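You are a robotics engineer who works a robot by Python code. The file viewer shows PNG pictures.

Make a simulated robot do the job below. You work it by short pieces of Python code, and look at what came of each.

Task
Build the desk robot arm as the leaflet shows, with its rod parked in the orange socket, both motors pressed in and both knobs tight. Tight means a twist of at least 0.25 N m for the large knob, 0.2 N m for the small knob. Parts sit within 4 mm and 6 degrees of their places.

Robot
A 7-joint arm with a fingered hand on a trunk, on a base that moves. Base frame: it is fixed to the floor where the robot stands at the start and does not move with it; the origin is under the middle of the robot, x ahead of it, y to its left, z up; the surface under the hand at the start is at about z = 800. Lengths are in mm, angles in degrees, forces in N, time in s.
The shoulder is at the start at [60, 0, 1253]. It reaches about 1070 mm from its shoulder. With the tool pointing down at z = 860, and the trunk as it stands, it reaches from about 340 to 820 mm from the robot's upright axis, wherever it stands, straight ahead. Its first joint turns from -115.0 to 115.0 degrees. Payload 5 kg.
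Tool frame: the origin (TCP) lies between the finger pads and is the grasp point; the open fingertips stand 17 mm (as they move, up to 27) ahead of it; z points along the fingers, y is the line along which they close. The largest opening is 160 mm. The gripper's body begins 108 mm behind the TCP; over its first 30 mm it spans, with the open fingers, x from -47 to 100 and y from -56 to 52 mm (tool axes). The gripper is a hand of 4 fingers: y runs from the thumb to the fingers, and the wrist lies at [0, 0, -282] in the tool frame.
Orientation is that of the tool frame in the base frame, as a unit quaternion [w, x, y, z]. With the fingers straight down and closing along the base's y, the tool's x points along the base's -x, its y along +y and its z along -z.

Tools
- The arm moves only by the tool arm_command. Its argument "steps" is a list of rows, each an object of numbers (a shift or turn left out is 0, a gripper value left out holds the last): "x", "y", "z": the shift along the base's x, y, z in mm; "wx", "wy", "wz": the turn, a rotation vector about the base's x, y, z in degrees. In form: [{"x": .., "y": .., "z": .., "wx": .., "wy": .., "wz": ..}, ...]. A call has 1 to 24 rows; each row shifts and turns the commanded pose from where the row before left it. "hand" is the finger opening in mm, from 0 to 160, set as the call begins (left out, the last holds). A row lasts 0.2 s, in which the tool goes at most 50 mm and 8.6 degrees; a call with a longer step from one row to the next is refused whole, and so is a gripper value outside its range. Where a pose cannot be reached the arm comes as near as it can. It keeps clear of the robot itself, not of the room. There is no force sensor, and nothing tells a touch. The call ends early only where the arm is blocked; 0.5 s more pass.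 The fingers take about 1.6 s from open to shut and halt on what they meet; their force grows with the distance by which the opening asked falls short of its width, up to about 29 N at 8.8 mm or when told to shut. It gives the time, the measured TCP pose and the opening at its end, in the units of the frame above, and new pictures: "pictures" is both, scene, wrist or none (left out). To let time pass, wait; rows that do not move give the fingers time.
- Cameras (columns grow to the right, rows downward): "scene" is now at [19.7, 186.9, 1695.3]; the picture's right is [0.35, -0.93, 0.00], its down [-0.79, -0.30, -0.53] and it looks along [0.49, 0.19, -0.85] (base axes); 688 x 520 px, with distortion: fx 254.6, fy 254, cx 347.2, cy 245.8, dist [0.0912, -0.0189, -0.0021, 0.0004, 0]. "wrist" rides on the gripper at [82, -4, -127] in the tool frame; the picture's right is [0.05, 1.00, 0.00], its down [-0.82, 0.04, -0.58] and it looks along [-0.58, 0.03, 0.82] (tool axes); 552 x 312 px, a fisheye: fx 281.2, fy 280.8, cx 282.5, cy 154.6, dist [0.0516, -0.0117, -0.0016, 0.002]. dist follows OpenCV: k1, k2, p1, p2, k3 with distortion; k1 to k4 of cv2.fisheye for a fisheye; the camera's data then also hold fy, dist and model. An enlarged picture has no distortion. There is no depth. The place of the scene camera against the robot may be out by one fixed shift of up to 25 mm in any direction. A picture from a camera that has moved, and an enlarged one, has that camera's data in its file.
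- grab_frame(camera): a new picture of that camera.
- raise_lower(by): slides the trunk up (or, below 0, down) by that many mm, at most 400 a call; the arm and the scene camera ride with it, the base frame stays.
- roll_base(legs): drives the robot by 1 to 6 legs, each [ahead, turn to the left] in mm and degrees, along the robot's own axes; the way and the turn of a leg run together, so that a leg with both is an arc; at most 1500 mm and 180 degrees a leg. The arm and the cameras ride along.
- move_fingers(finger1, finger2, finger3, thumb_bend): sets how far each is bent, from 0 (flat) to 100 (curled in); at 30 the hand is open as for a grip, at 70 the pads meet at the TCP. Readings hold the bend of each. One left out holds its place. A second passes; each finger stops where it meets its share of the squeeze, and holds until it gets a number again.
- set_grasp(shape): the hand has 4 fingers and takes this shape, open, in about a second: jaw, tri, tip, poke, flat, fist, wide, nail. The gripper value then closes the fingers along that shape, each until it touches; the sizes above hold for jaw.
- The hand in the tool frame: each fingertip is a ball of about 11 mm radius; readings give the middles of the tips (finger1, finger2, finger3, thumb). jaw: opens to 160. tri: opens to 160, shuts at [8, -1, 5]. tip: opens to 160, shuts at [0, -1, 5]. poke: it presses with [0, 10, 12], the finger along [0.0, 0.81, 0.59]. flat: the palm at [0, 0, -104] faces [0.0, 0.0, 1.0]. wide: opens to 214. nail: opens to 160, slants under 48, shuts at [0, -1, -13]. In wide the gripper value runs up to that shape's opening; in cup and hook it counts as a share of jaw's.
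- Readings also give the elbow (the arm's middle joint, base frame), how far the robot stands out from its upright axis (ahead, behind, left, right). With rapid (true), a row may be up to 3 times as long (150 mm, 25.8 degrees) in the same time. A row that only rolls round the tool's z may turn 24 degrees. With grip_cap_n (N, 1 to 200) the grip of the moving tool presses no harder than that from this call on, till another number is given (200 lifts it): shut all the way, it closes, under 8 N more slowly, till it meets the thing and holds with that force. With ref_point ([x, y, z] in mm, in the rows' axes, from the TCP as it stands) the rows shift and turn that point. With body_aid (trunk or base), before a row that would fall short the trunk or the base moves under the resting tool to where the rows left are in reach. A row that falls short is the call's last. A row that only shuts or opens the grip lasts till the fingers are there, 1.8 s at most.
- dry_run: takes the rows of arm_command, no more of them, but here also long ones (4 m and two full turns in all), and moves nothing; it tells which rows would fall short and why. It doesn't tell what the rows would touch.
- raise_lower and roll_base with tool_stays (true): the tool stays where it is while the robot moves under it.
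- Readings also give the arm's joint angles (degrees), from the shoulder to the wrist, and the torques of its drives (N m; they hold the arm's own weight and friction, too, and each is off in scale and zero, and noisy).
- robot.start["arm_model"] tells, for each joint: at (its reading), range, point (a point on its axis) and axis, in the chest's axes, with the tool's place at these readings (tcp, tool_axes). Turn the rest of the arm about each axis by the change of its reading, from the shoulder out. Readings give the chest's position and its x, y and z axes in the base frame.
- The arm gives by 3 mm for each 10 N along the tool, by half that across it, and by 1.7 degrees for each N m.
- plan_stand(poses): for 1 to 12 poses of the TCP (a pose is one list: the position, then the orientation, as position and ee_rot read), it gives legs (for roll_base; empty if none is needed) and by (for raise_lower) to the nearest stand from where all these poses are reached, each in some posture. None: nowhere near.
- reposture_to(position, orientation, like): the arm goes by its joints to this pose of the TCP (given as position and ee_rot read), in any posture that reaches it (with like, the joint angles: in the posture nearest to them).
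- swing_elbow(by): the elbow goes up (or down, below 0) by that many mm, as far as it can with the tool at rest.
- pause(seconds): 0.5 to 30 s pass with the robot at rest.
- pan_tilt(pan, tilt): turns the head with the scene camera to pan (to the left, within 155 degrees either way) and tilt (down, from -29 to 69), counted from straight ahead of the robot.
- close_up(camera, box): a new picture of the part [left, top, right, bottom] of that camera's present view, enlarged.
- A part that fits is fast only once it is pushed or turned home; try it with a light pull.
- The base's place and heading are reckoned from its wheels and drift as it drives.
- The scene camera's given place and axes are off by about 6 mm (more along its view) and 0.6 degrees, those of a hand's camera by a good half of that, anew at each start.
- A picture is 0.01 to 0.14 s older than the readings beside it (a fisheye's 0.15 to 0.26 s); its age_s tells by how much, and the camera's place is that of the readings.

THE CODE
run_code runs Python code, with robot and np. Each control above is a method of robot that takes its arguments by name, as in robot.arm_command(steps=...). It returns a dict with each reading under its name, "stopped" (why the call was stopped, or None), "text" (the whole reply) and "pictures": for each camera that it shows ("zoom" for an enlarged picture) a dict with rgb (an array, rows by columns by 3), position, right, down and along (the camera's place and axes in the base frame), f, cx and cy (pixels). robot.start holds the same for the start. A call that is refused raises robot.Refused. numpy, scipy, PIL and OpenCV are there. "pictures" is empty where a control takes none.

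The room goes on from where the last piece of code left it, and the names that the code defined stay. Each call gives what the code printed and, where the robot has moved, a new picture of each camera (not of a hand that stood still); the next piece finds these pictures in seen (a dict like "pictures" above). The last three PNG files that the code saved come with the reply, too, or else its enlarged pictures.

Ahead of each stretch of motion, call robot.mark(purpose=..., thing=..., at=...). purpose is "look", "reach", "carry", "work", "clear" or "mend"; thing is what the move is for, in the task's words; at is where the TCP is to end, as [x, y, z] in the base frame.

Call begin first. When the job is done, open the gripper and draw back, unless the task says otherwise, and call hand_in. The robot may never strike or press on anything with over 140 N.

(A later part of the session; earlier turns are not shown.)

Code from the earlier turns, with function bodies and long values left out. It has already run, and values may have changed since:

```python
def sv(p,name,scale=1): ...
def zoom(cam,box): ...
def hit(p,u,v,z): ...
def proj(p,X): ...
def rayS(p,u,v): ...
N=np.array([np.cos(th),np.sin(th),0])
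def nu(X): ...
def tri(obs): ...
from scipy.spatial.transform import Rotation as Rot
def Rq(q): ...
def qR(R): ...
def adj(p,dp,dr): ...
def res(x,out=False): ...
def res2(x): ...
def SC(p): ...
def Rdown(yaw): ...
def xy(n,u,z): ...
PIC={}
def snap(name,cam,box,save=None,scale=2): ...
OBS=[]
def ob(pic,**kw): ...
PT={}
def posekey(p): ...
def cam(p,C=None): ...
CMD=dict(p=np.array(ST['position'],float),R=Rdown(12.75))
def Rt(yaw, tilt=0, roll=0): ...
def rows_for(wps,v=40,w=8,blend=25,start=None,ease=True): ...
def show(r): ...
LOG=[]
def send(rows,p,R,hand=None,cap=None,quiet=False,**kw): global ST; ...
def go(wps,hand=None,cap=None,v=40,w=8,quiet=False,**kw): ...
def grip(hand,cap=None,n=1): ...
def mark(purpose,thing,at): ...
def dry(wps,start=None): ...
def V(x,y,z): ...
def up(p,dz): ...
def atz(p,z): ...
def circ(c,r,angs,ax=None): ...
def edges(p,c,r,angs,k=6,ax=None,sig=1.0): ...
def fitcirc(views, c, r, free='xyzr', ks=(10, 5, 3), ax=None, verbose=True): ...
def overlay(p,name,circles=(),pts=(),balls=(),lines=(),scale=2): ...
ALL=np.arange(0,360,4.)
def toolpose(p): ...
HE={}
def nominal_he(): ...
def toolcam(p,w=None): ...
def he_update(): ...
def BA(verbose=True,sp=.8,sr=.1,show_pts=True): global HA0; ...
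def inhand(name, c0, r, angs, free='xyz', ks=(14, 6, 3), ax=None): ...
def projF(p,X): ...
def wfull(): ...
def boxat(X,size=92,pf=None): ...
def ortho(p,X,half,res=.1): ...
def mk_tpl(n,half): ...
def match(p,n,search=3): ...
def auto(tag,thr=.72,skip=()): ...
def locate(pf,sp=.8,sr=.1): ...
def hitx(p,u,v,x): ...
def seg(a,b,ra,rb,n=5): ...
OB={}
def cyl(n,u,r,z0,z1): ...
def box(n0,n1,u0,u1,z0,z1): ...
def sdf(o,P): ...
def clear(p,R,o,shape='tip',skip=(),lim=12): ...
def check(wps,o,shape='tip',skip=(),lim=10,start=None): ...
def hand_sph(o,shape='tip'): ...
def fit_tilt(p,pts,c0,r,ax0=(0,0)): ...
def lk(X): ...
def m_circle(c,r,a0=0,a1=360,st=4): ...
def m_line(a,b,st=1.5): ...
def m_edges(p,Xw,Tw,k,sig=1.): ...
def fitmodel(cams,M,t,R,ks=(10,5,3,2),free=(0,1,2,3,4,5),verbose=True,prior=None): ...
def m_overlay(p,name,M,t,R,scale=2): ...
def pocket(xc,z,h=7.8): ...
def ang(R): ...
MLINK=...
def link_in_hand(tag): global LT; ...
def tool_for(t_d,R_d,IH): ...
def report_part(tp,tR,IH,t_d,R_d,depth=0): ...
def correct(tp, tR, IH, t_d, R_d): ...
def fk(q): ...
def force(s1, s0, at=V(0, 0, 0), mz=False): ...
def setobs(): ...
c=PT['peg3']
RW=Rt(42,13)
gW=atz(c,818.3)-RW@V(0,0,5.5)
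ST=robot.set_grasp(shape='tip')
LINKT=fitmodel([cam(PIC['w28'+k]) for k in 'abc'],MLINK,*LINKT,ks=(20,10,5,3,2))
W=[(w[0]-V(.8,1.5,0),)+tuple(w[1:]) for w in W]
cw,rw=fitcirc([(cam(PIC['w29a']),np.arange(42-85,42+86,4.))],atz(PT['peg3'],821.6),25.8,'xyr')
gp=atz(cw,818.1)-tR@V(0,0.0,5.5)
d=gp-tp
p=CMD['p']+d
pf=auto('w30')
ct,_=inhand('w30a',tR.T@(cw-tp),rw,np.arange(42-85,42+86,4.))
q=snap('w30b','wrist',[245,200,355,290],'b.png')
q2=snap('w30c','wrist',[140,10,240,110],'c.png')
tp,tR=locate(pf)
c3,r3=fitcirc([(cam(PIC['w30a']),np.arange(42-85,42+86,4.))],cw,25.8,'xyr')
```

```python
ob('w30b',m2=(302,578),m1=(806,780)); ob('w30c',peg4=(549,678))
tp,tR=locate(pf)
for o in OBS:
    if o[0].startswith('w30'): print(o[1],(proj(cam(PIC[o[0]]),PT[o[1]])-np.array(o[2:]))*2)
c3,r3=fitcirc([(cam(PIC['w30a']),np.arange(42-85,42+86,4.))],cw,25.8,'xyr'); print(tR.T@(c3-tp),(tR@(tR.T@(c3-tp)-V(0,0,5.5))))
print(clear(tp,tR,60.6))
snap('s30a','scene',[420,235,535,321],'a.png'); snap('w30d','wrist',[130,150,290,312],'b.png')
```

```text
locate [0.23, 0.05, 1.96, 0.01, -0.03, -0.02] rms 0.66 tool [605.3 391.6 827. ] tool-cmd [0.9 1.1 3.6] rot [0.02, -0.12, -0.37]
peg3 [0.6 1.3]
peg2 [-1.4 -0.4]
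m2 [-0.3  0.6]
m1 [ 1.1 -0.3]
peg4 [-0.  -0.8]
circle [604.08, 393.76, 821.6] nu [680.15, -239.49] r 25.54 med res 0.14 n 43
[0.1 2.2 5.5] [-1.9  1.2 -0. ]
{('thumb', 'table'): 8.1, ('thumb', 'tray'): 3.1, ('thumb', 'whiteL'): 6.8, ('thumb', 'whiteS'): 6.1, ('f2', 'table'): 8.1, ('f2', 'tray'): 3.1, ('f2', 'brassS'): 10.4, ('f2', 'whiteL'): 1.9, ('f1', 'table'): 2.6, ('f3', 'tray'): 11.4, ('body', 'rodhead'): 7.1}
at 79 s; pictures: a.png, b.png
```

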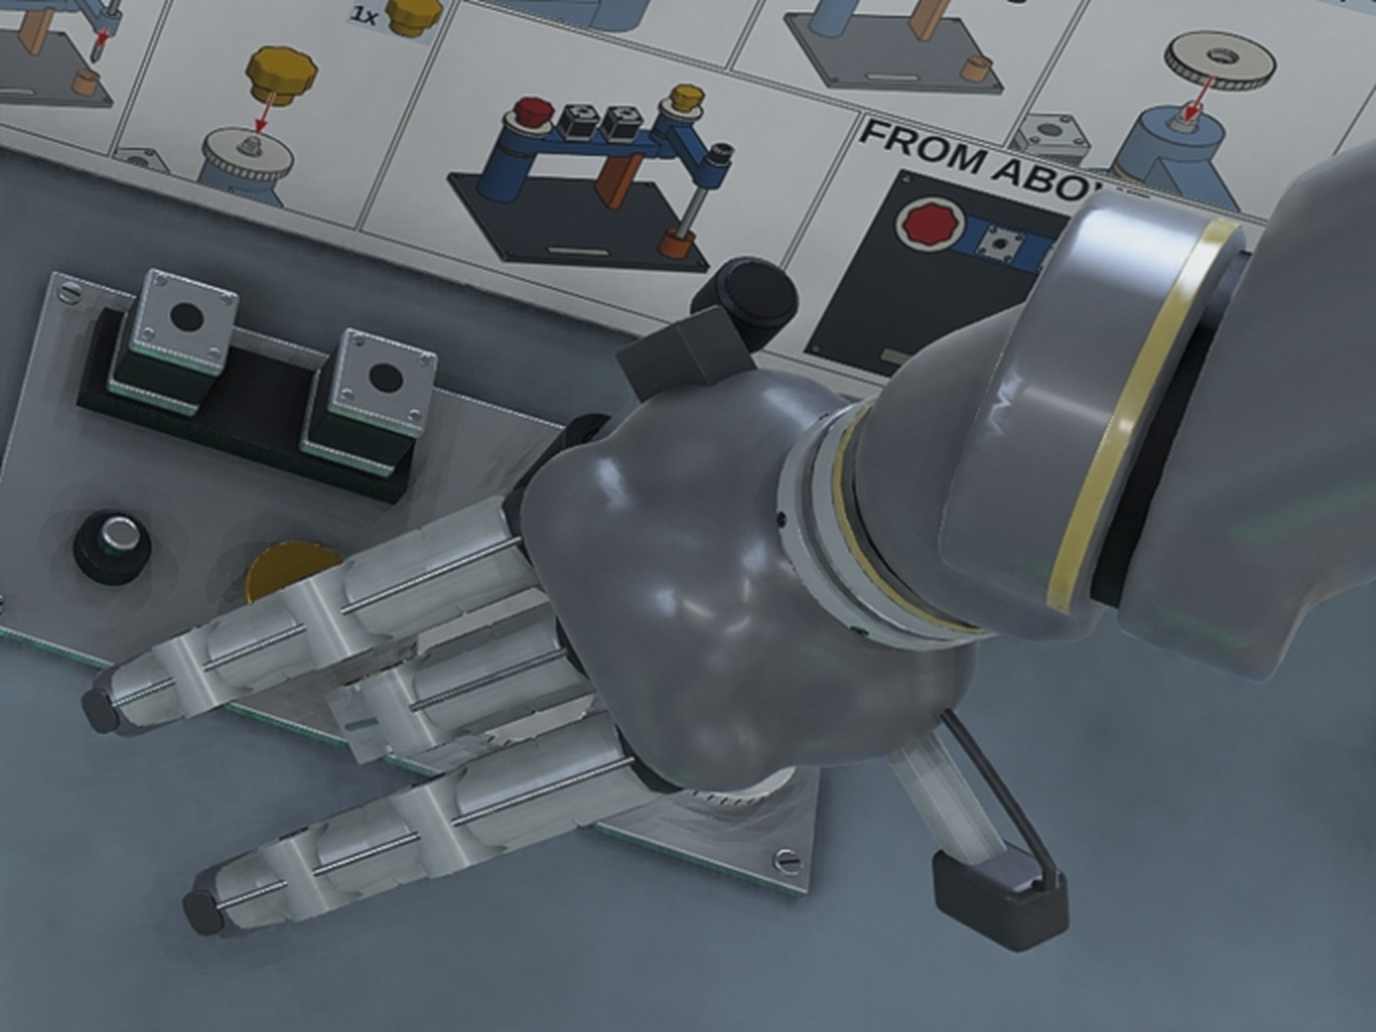

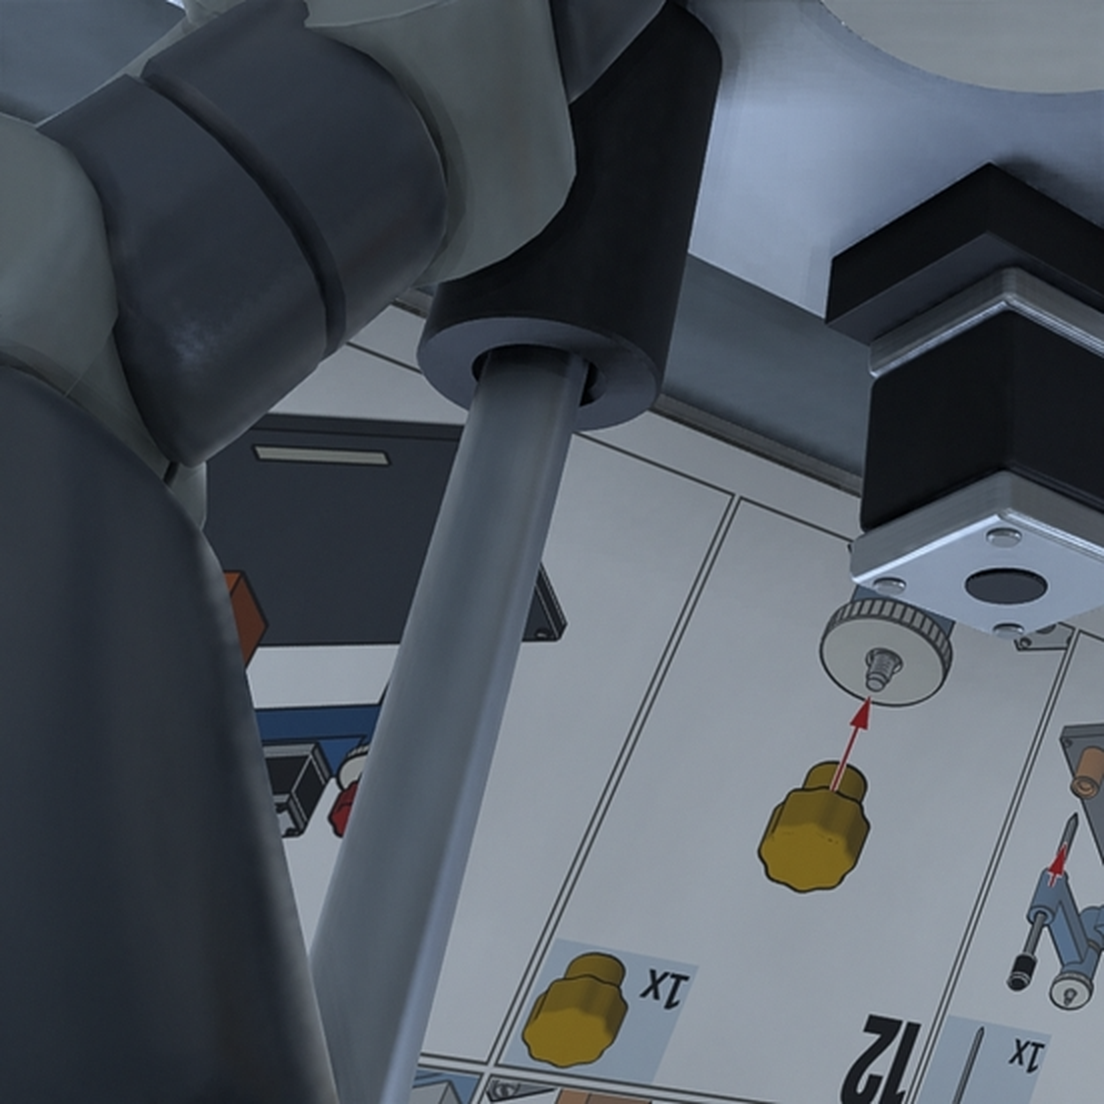

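```python
print(proj(cam(PIC['s30a']),PT['rod'])*2, proj(cam(PIC['s30a']),PT['m2'])*2)
s_free=LOG[-2][2]
r=go([(CMD['p']+RW@V(0,2.2,0),RW,2.5)],quiet=True)
r=grip(0,cap=9,n=2); print(force(ST,s_free))
pf=wfull(); snap('w31a','wrist',[195,65,365,215],'a.png')
ct,_=inhand('w31a',V(0,0,5.5),25.55,np.arange(42-60,42+61,4.)); print(ct)
```

```text
[749.9 284.1] [379.3 370.9]
t 80.0 stop None pos [603.8, 392.5, 825.3] nu [ 679.58 -238.33] err [1.27 0.83 1.92] rot err [ 0.01 -0.23 -0.06] open 47.7
  tips [[29.9, 121.9, -12.9], [0.0, 36.1, 7.2], [-30.1, 123.4, -14.9], [-0.5, -37.0, 5.2]] 
  q [28.2, 48.2, 15.1, 129.3, -2.5, -3.5, -147.1] tq [-0.3, -17.81, 3.0, -1.46, -0.07, 0.35, 0.03] chest z 1252.3
(array([ 2. , -0.8,  1.6]), array([-0.9, -0.1, -0.1,  0.2,  0.2, -0. ,  0.1]))
[-0.6  0.1  4.1]
at 80 s; pictures: scene, wrist, a.png
```

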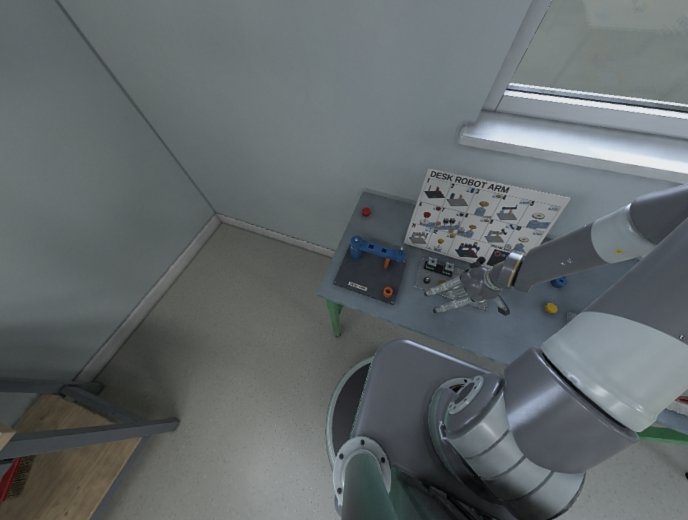

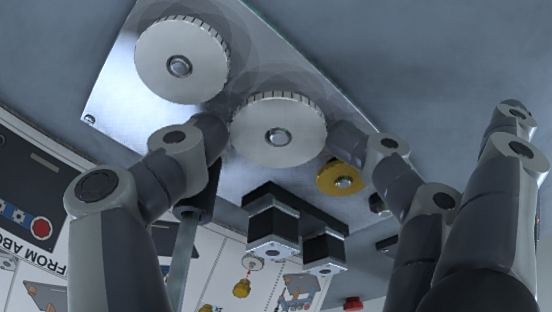

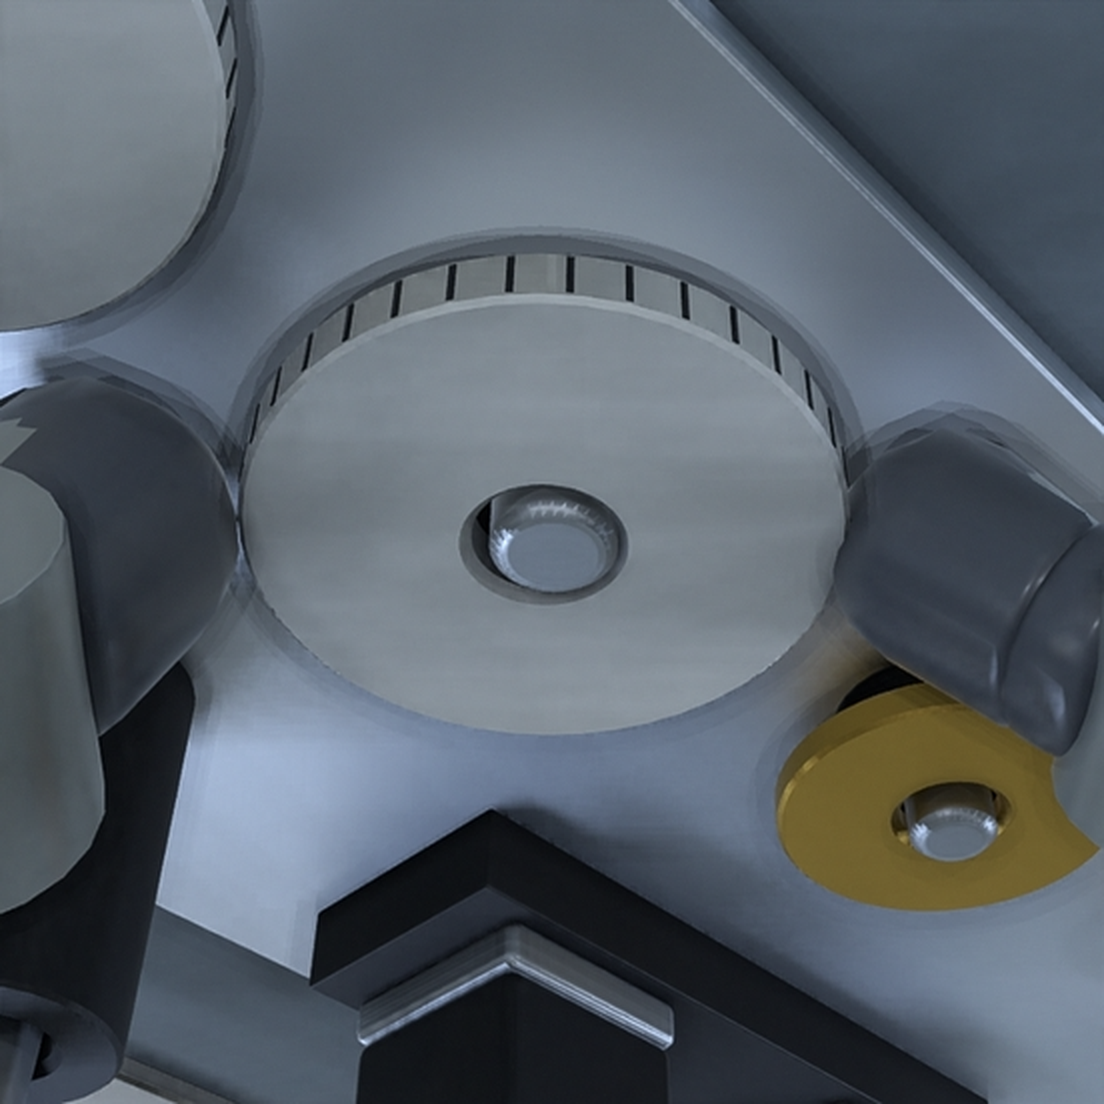

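```python
mark('carry','large white disc',atz(PT['post'],922))
p=CMD['p']; rows,pe,Re=rows_for([(up(p,9),RW,3),(up(p,24),RW,8)])
r=send([dict(x=0.)]*3+rows,pe,Re)
pf=wfull(); snap('w32a','wrist',[195,65,365,215],'a.png')
# disc model: origin at centre of the top face
def disc_model(r,th,rh): return np.vstack([m_circle((0,0,-.3),r-.3,125,236,3),m_circle((0,0,-th+.5),r,-55,56,3),m_circle((0,0,0),rh,0,360,8)])
Rd0=Rot.from_euler('y',13,degrees=True).as_matrix()@np.diag([1,-1,-1.])
print(Rd0, RW.T@V(0,0,1))
MW=disc_model(25.9,5.5,7.2)
def disc_in_hand(name,M,t,R,save=None):
    c=toolcam(PIC[name]); t,R=fitmodel([c],M,t,R,ks=(16,8,4,2),free=(0,1,2,3,4),verbose=False)
    tp,tR=toolpose(PIC[name]); ax=tR@R[:,2]; print('disc in tool',t.round(2).tolist(),'tilt in room (tool x,y dirs)',np.degrees([ax@atz(tR[:,0],0),ax@atz(tR[:,1],0)]).round(2).tolist())
    if save: m_overlay(c,save,M,t,R)
    return t,R
ez=RW.T@V(0,0,1); ex=np.cross(V(0,-1,0),ez); Rd0=np.stack([ex,V(0,-1,0),ez],1)
DT=disc_in_hand('w30a',MW,V(0,2.2,5.3),Rd0,'b.png')
DT=disc_in_hand('w32a',MW,V(-.5,0,4.5),Rd0,'a.png')
```

```text
t 82.1 stop None pos [604.2, 392.6, 848.0] nu [ 679.99 -238.33] err [1.67 0.93 0.62] rot err [ 0.08 -0.05 -0.3 ] open 47.6
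  tips [[29.9, 95.1, 4.3], [-0.1, 33.7, 6.0], [-29.2, 94.5, 4.0], [0.0, -36.4, 3.7]] 
  q [29.0, 44.6, 16.3, 130.7, -3.4, -0.7, -146.8] tq [0.43, -19.38, 3.24, -2.99, -0.06, -0.12, -0.03] chest z 1252.3
[[ 1.   0.  -0.2]
 [ 0.  -1.   0. ]
 [-0.2  0.  -1. ]] [-0.2  0.  -1. ]
disc in tool [0.64, 2.2, 4.69] tilt in room (tool x,y dirs) [0.36, 0.16]
disc in tool [0.5, 0.04, 1.87] tilt in room (tool x,y dirs) [0.84, 0.29]
at 82 s; pictures: scene, wrist, b.png, a.png
```

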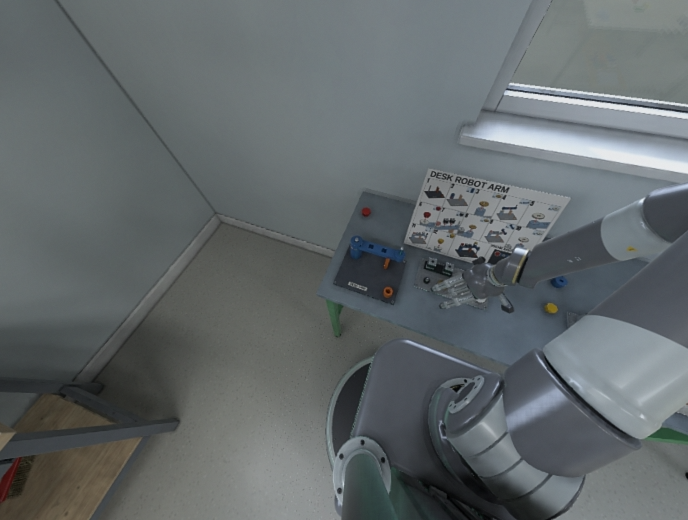

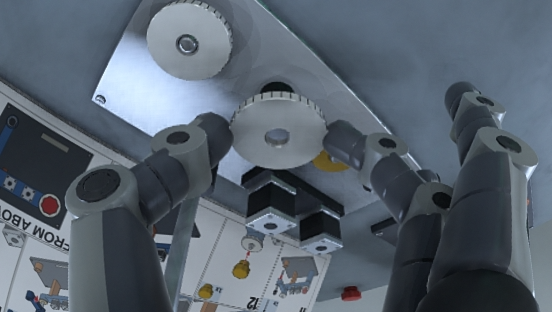

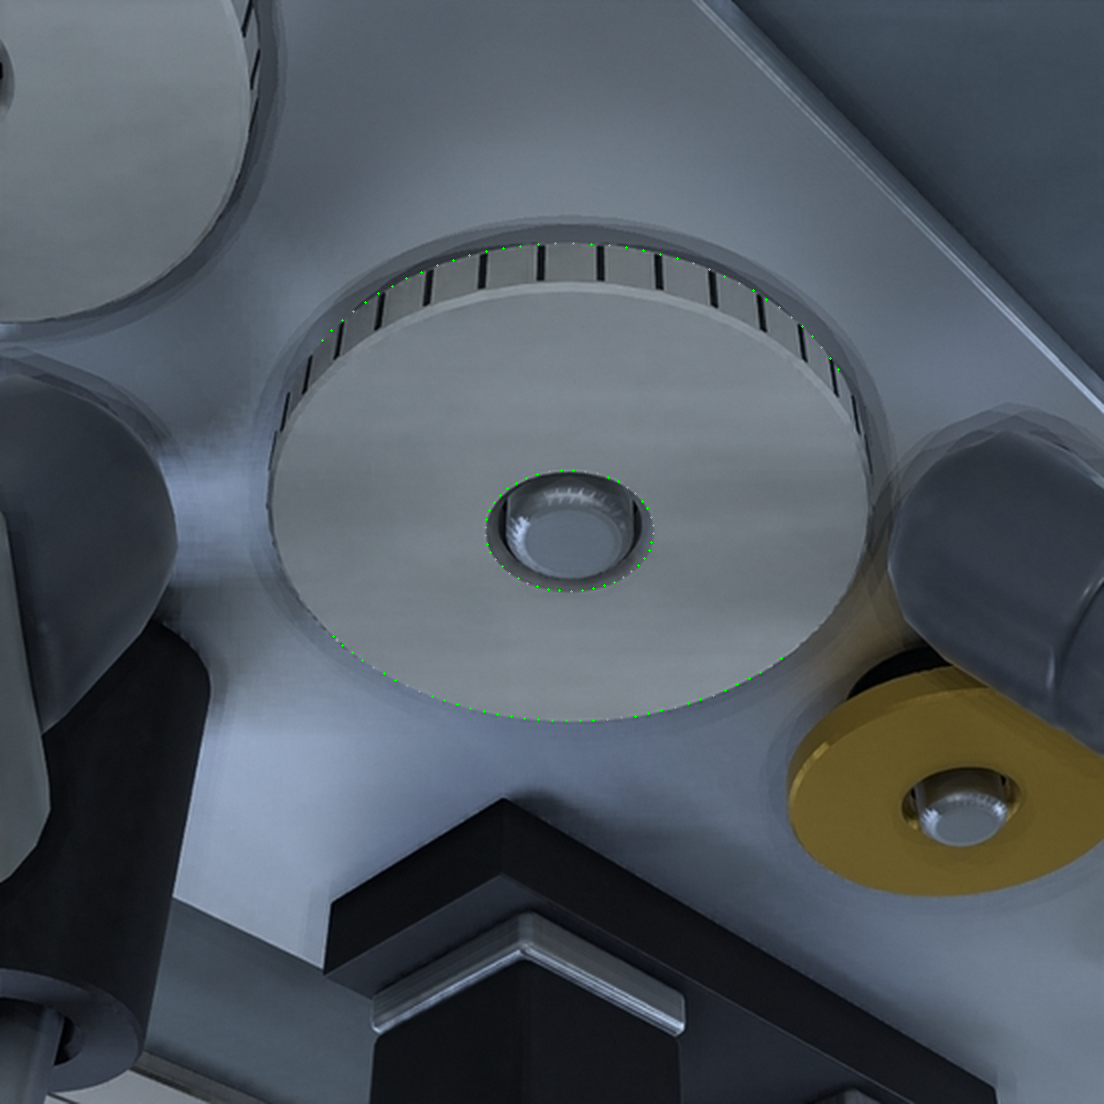

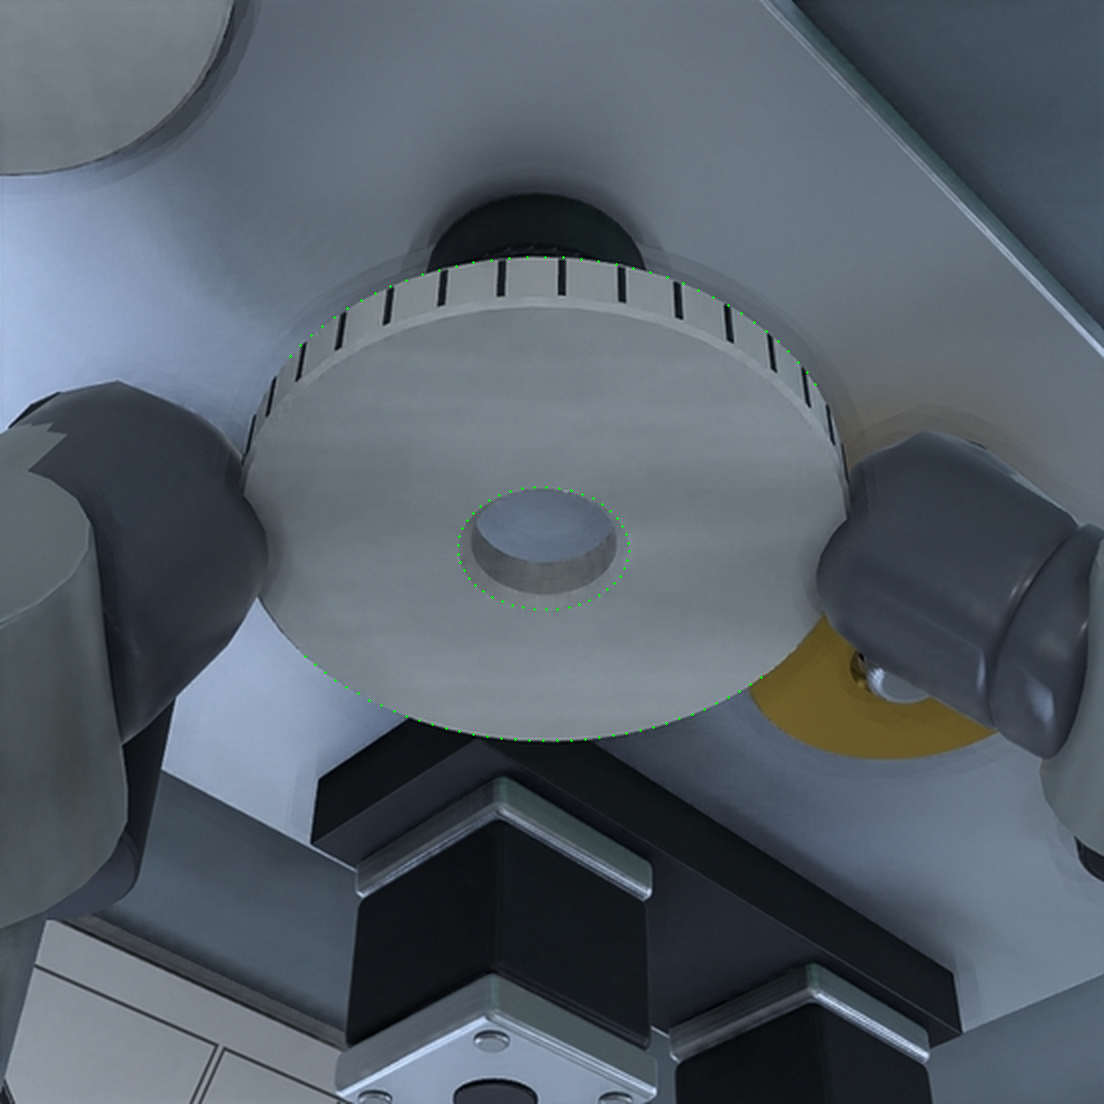

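```python
MW=disc_model(25.98,5.5,7.25); print(disc_in_hand('w30a',MW,V(0,2.2,5.3),Rd0)[0]); DT=disc_in_hand('w32a',MW,*DT)
RP=Rt(52,12.5); p=CMD['p']
tgt=up(PT['post'],5.5+7)-RP@DT[0]-V(.6,1.6,0)
W=[(up(p,40)-N*15,RW,20),(xy(625,-300,940),RW),(xy(630,-520,970),RP),(up(tgt,20)-N*8,RP,30),(tgt,RP,8)]
OB.pop('whiteL'); check(W,48,skip=('tray','table'))
r=go(W)
pf=auto('w33'); snap('w33a','wrist',[195,30,365,200],'a.png'); snap('s33a','scene',[318,205,433,291],'b.png')
```

```text
disc in tool [0.34, 2.21, 5.2] tilt in room (tool x,y dirs) [0.47, 0.16]
[0.3 2.2 5.2]
disc in tool [0.22, 0.06, 2.36] tilt in room (tool x,y dirs) [0.93, 0.32]
clearance {}
t 85.8 stop None pos [530.2, 782.1, 940.8] nu [ 700.35 -634.28] err [ 0.33  2.06 -1.41] rot err [-0.09  0.14 -0.01] open 47.7
  tips [[30.2, 94.4, 3.2], [-0.1, 33.7, 6.0], [-30.1, 93.6, 5.3], [-0.2, -34.7, 3.2]] 
  q [-35.8, 36.9, 2.4, 113.5, 0.8, 20.5, -116.0] tq [0.41, -22.68, 1.17, -6.28, 0.23, -0.4, -0.01] chest z 1252.6
w33 []
at 86 s; pictures: scene, wrist, a.png, b.png
```

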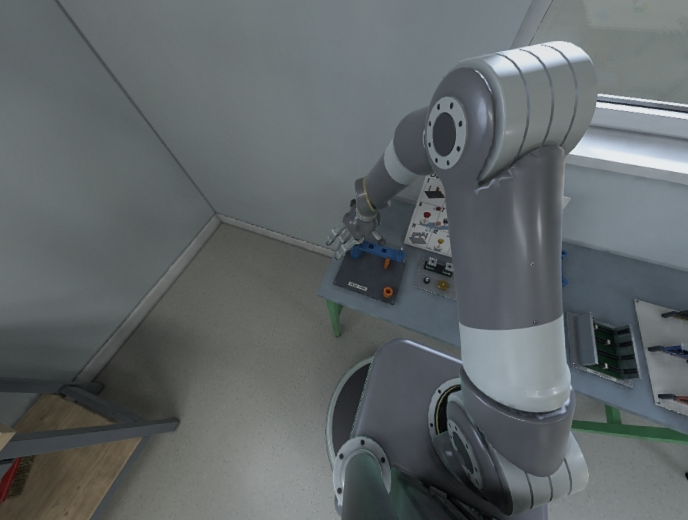

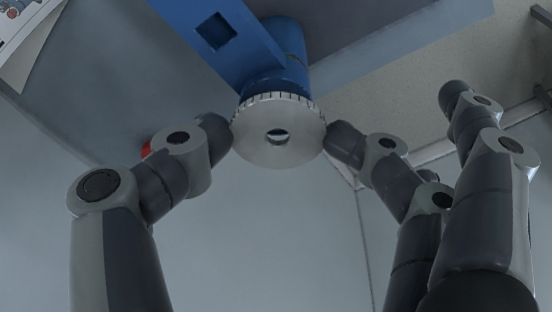

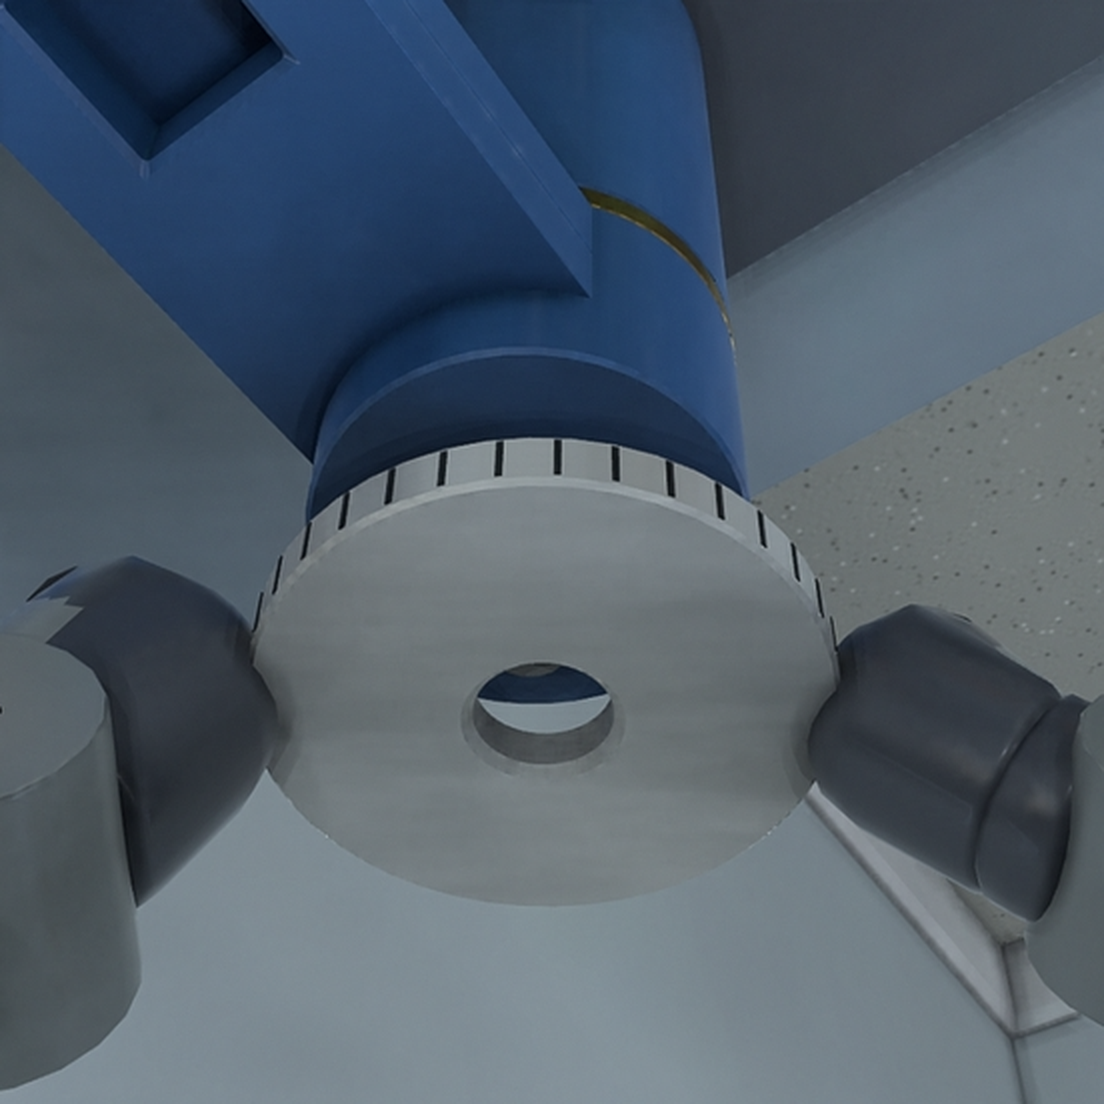

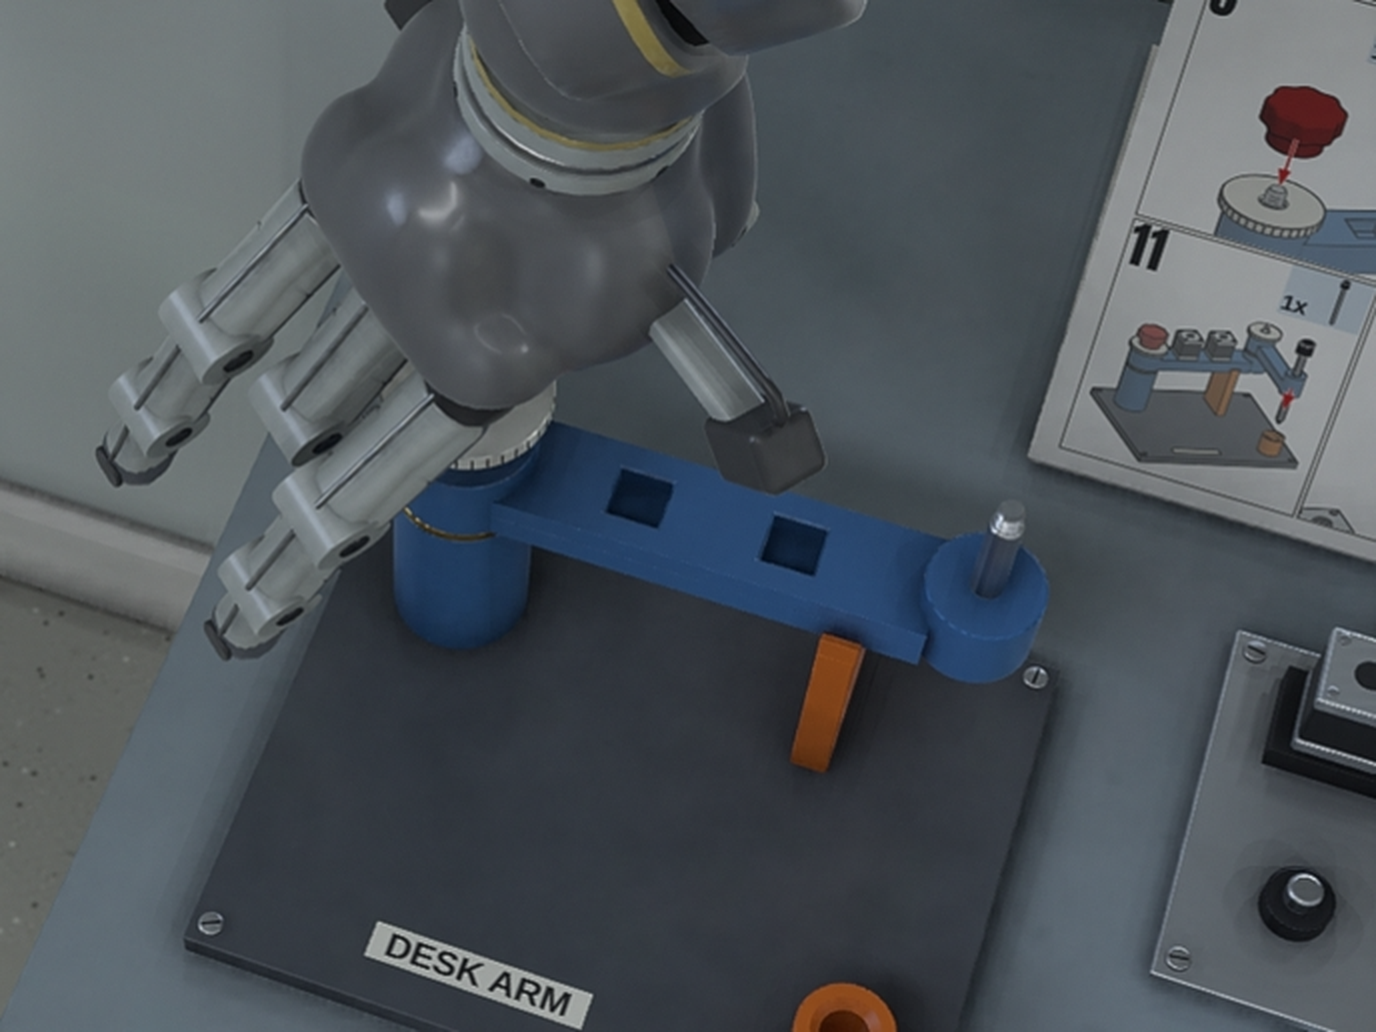

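```python
snap('w33b','wrist',[140,0,320,110])
DT=disc_in_hand('w33a',MW,*DT)
tp,tR=toolpose(pf); print(tp-CMD['p'])
RL0=LINKT[1].copy(); RL0=np.stack([atz(RL0[:,0],0)/np.linalg.norm(RL0[:2,0]),np.cross([0,0,1],atz(RL0[:,0],0))/np.linalg.norm(RL0[:2,0]),V(0,0,1)],1)
HUB=atz(PT['post'],913.05)
def camdir(tp,tR,t,R):
    d=R.T@(tp+tR@HE['p']-t); return np.degrees(np.arctan2(d[1],d[0]))
a0=camdir(tp,tR,HUB,RL0); print(a0)
MA=np.vstack([m_circle((0,0,-.6),21.9,a0-65,a0+66,3),m_circle((0,0,-.3),21.8,a0+165,a0+196,3),m_circle((0,0,-28),21.9,a0-60,a0-15,3),m_circle((0,0,-101),21.9,a0-60,a0+10,3),
  m_line((-24,-16.9,-10),(-70,-16.9,-10),2),*pocket(-54.8,-11,8.05)])
cs=[cam(PIC['w33a']),cam(PIC['w33b'])]
t,R=fitmodel(cs,MA,HUB,RL0,ks=(14,8,4,2),free=(0,1,2)); print(t-HUB)
t2,R2=fitmodel(cs,MA,t,R,ks=(4,2),free=(0,1,2,5)); print(t2-HUB)
m_overlay(cs[0],'a.png',np.vstack([MA,m_circle((0,0,14.3),4,0,360,15)]),t,R); m_overlay(cs[1],'b.png',MA,t,R)
dt=tp+tR@DT[0]; print('disc - hub',dt-t,'tool axes',Rt(52).T@(dt-t))
```

```text
disc in tool [-0.02, -0.15, 2.64] tilt in room (tool x,y dirs) [0.32, 0.25]
[-0.4  2.   0.1]
142.98347948569125
fit med 0.25 n 202 t [532.2, 783.31, 913.2] rot [0.0, 0.0, 103.23]
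[1.7 1.4 0.2]
fit med 0.21 n 211 t [532.2, 783.27, 913.3] rot [0.0, 0.0, 103.12]
[1.7 1.3 0.2]
disc - hub [-2.4 -0.8 26.5] tool axes [  1.7   1.8 -26.5]
at 86 s; pictures: a.png, b.png
```

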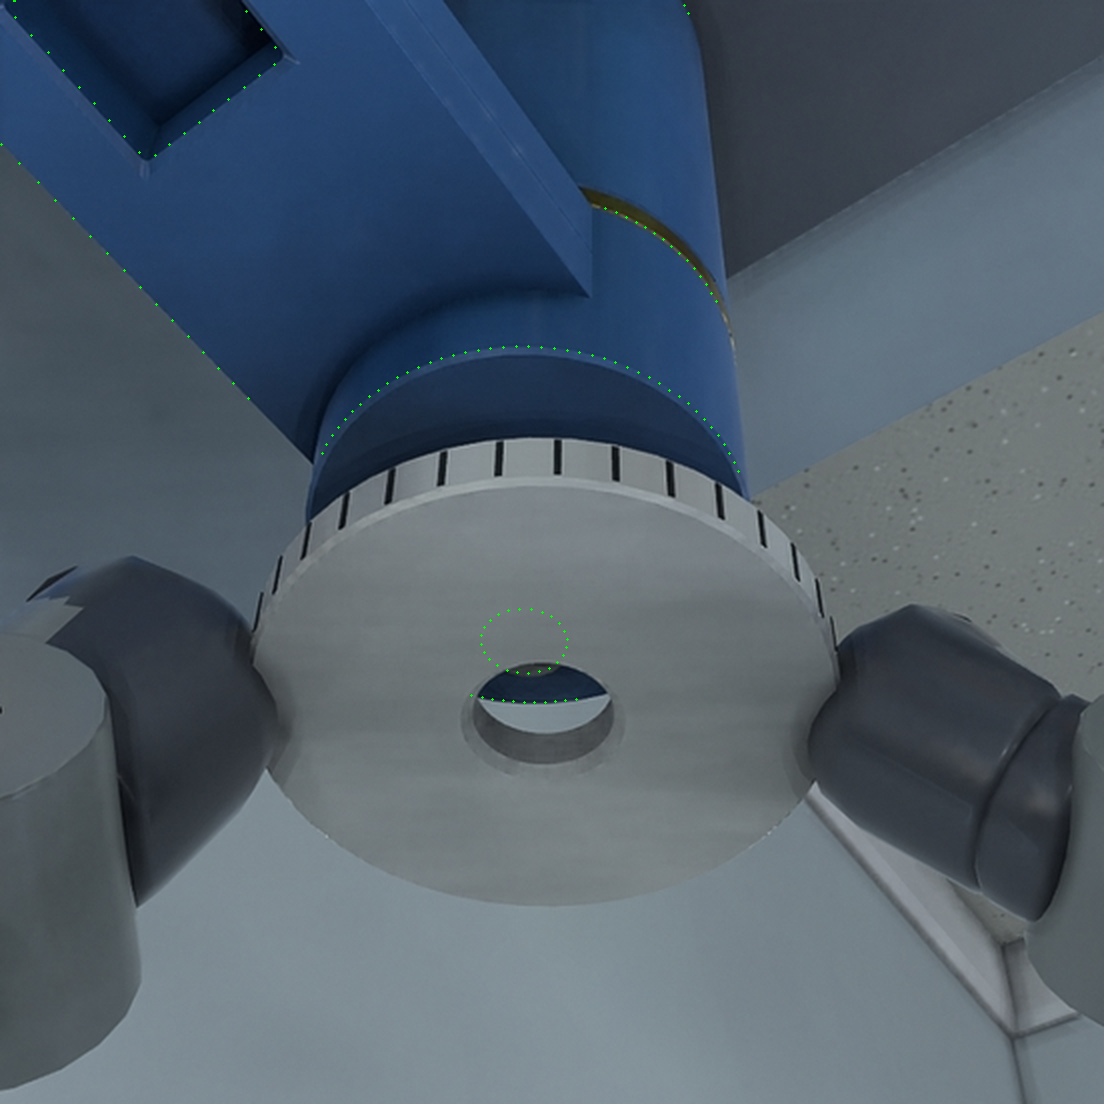

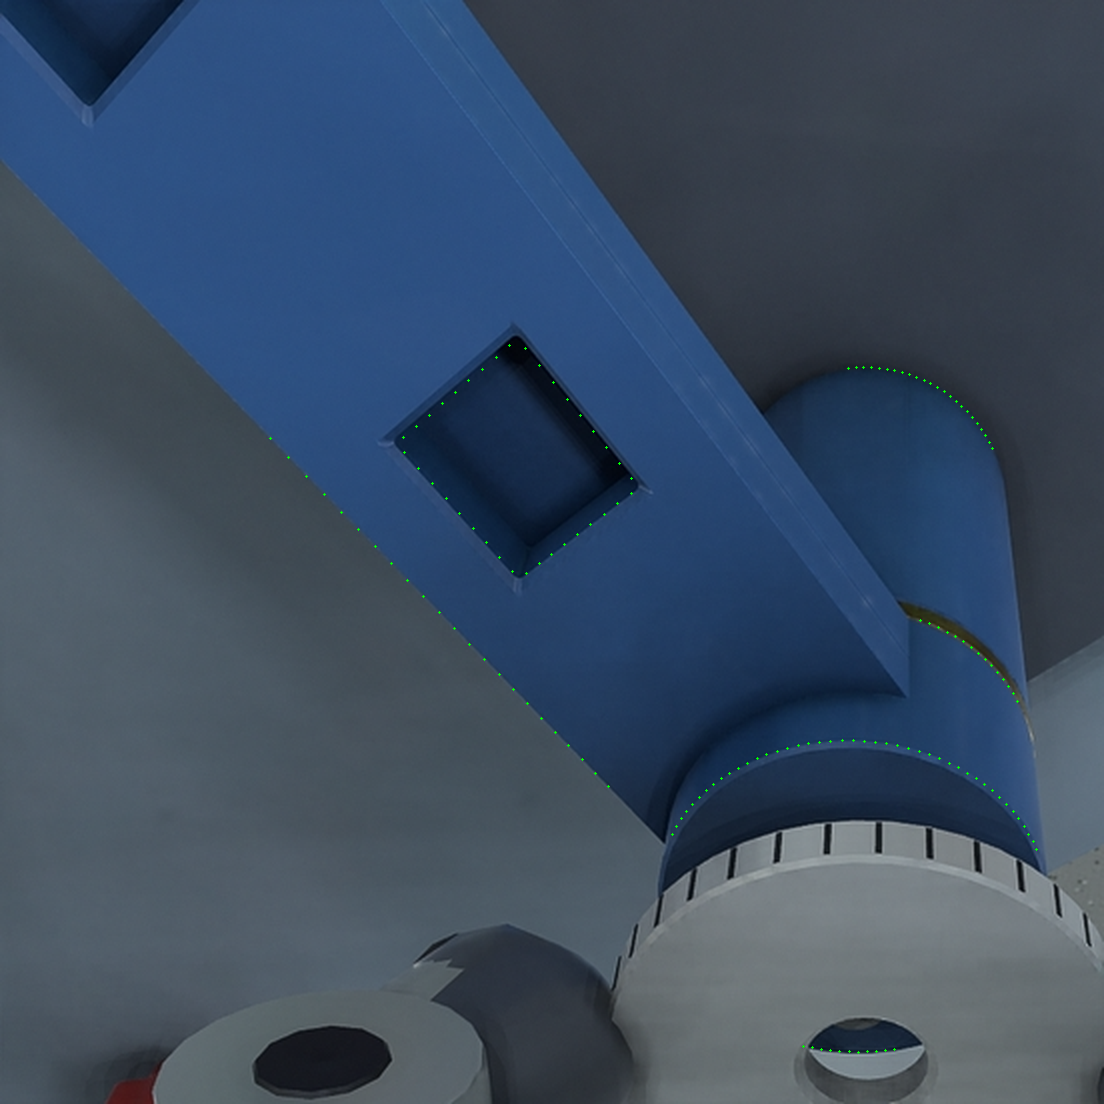

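```python
s0=ST; p=CMD['p']+V(2.1,.9,0)
r=go([(up(p,-4),RP,3),(up(p,-12.5),RP,3)]); print(force(ST,s0))
def look_disc(tag):
    global DT,pf,tp,tR
    pf=wfull(); snap(tag+'a','wrist',[195,30,365,200]); snap(tag+'b','wrist',[140,0,320,120]); snap(tag+'c','wrist',[245,105,315,175])
    DT=disc_in_hand(tag+'a',MW,*DT); tp,tR=toolpose(pf); cs=[cam(PIC[tag+'a']),cam(PIC[tag+'b'])]
    t,R=fitmodel(cs,MA2,HUB,RL0,ks=(18,10,5,2),free=(0,1,2)); dt=tp+tR@DT[0]; print('hub seen',t-HUB,'disc - hub',(dt-t).round(2).tolist(),'tool axes',Rt(52).T@(dt-t))
    m_overlay(cs[0],'a.png',np.vstack([MA2,m_circle((0,0,14.3),4,0,360,15)]),t,R)
    overlay(cam(PIC[tag+'c']),'b.png',[(up(t,14.3),4),(dt,7.25)]); return t,dt
MA2=np.vstack([m_circle((0,0,-.6),21.9,a0-45,a0+46,3),m_circle((0,0,-28),21.9,a0-60,a0-15,3),m_circle((0,0,-101),21.9,a0-60,a0+10,3),m_line((-24,-16.9,-10),(-70,-16.9,-10),2),pocket(-54.8,-11,8.05)[0],pocket(-54.8,-11,8.05)[2]])
t,dt=look_disc('w34')
```

```text
t 87.1 stop None pos [531.3, 781.9, 928.2] nu [ 701.37 -633.82] err [-0.67  0.96 -1.51] rot err [-0.09  0.14 -0.01] open 47.7
  tips [[30.2, 94.4, 3.2], [-0.1, 33.7, 6.0], [-30.1, 93.6, 5.3], [-0.2, -34.7, 3.2]] 
  q [-35.5, 38.6, 2.7, 112.9, 1.0, 19.1, -115.7] tq [-0.21, -22.71, 1.26, -6.16, 0.23, -0.41, 0.05] chest z 1252.6
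(array([ 0.2, -0.2,  0.1]), array([ 0.5,  0.1,  0.1, -0.1,  0. ,  0. , -0.1]))
disc in tool [-0.1, -0.17, 2.8] tilt in room (tool x,y dirs) [0.53, 0.28]
fit med 0.32 n 174 t [529.8, 781.99, 911.38] rot [0.0, 0.0, 103.23]
hub seen [-0.7  0.  -1.7] disc - hub [0.79, 0.28, 15.31] tool axes [ -0.6  -0.6 -15.3]
at 87 s; pictures: scene, wrist, a.png, b.png
```

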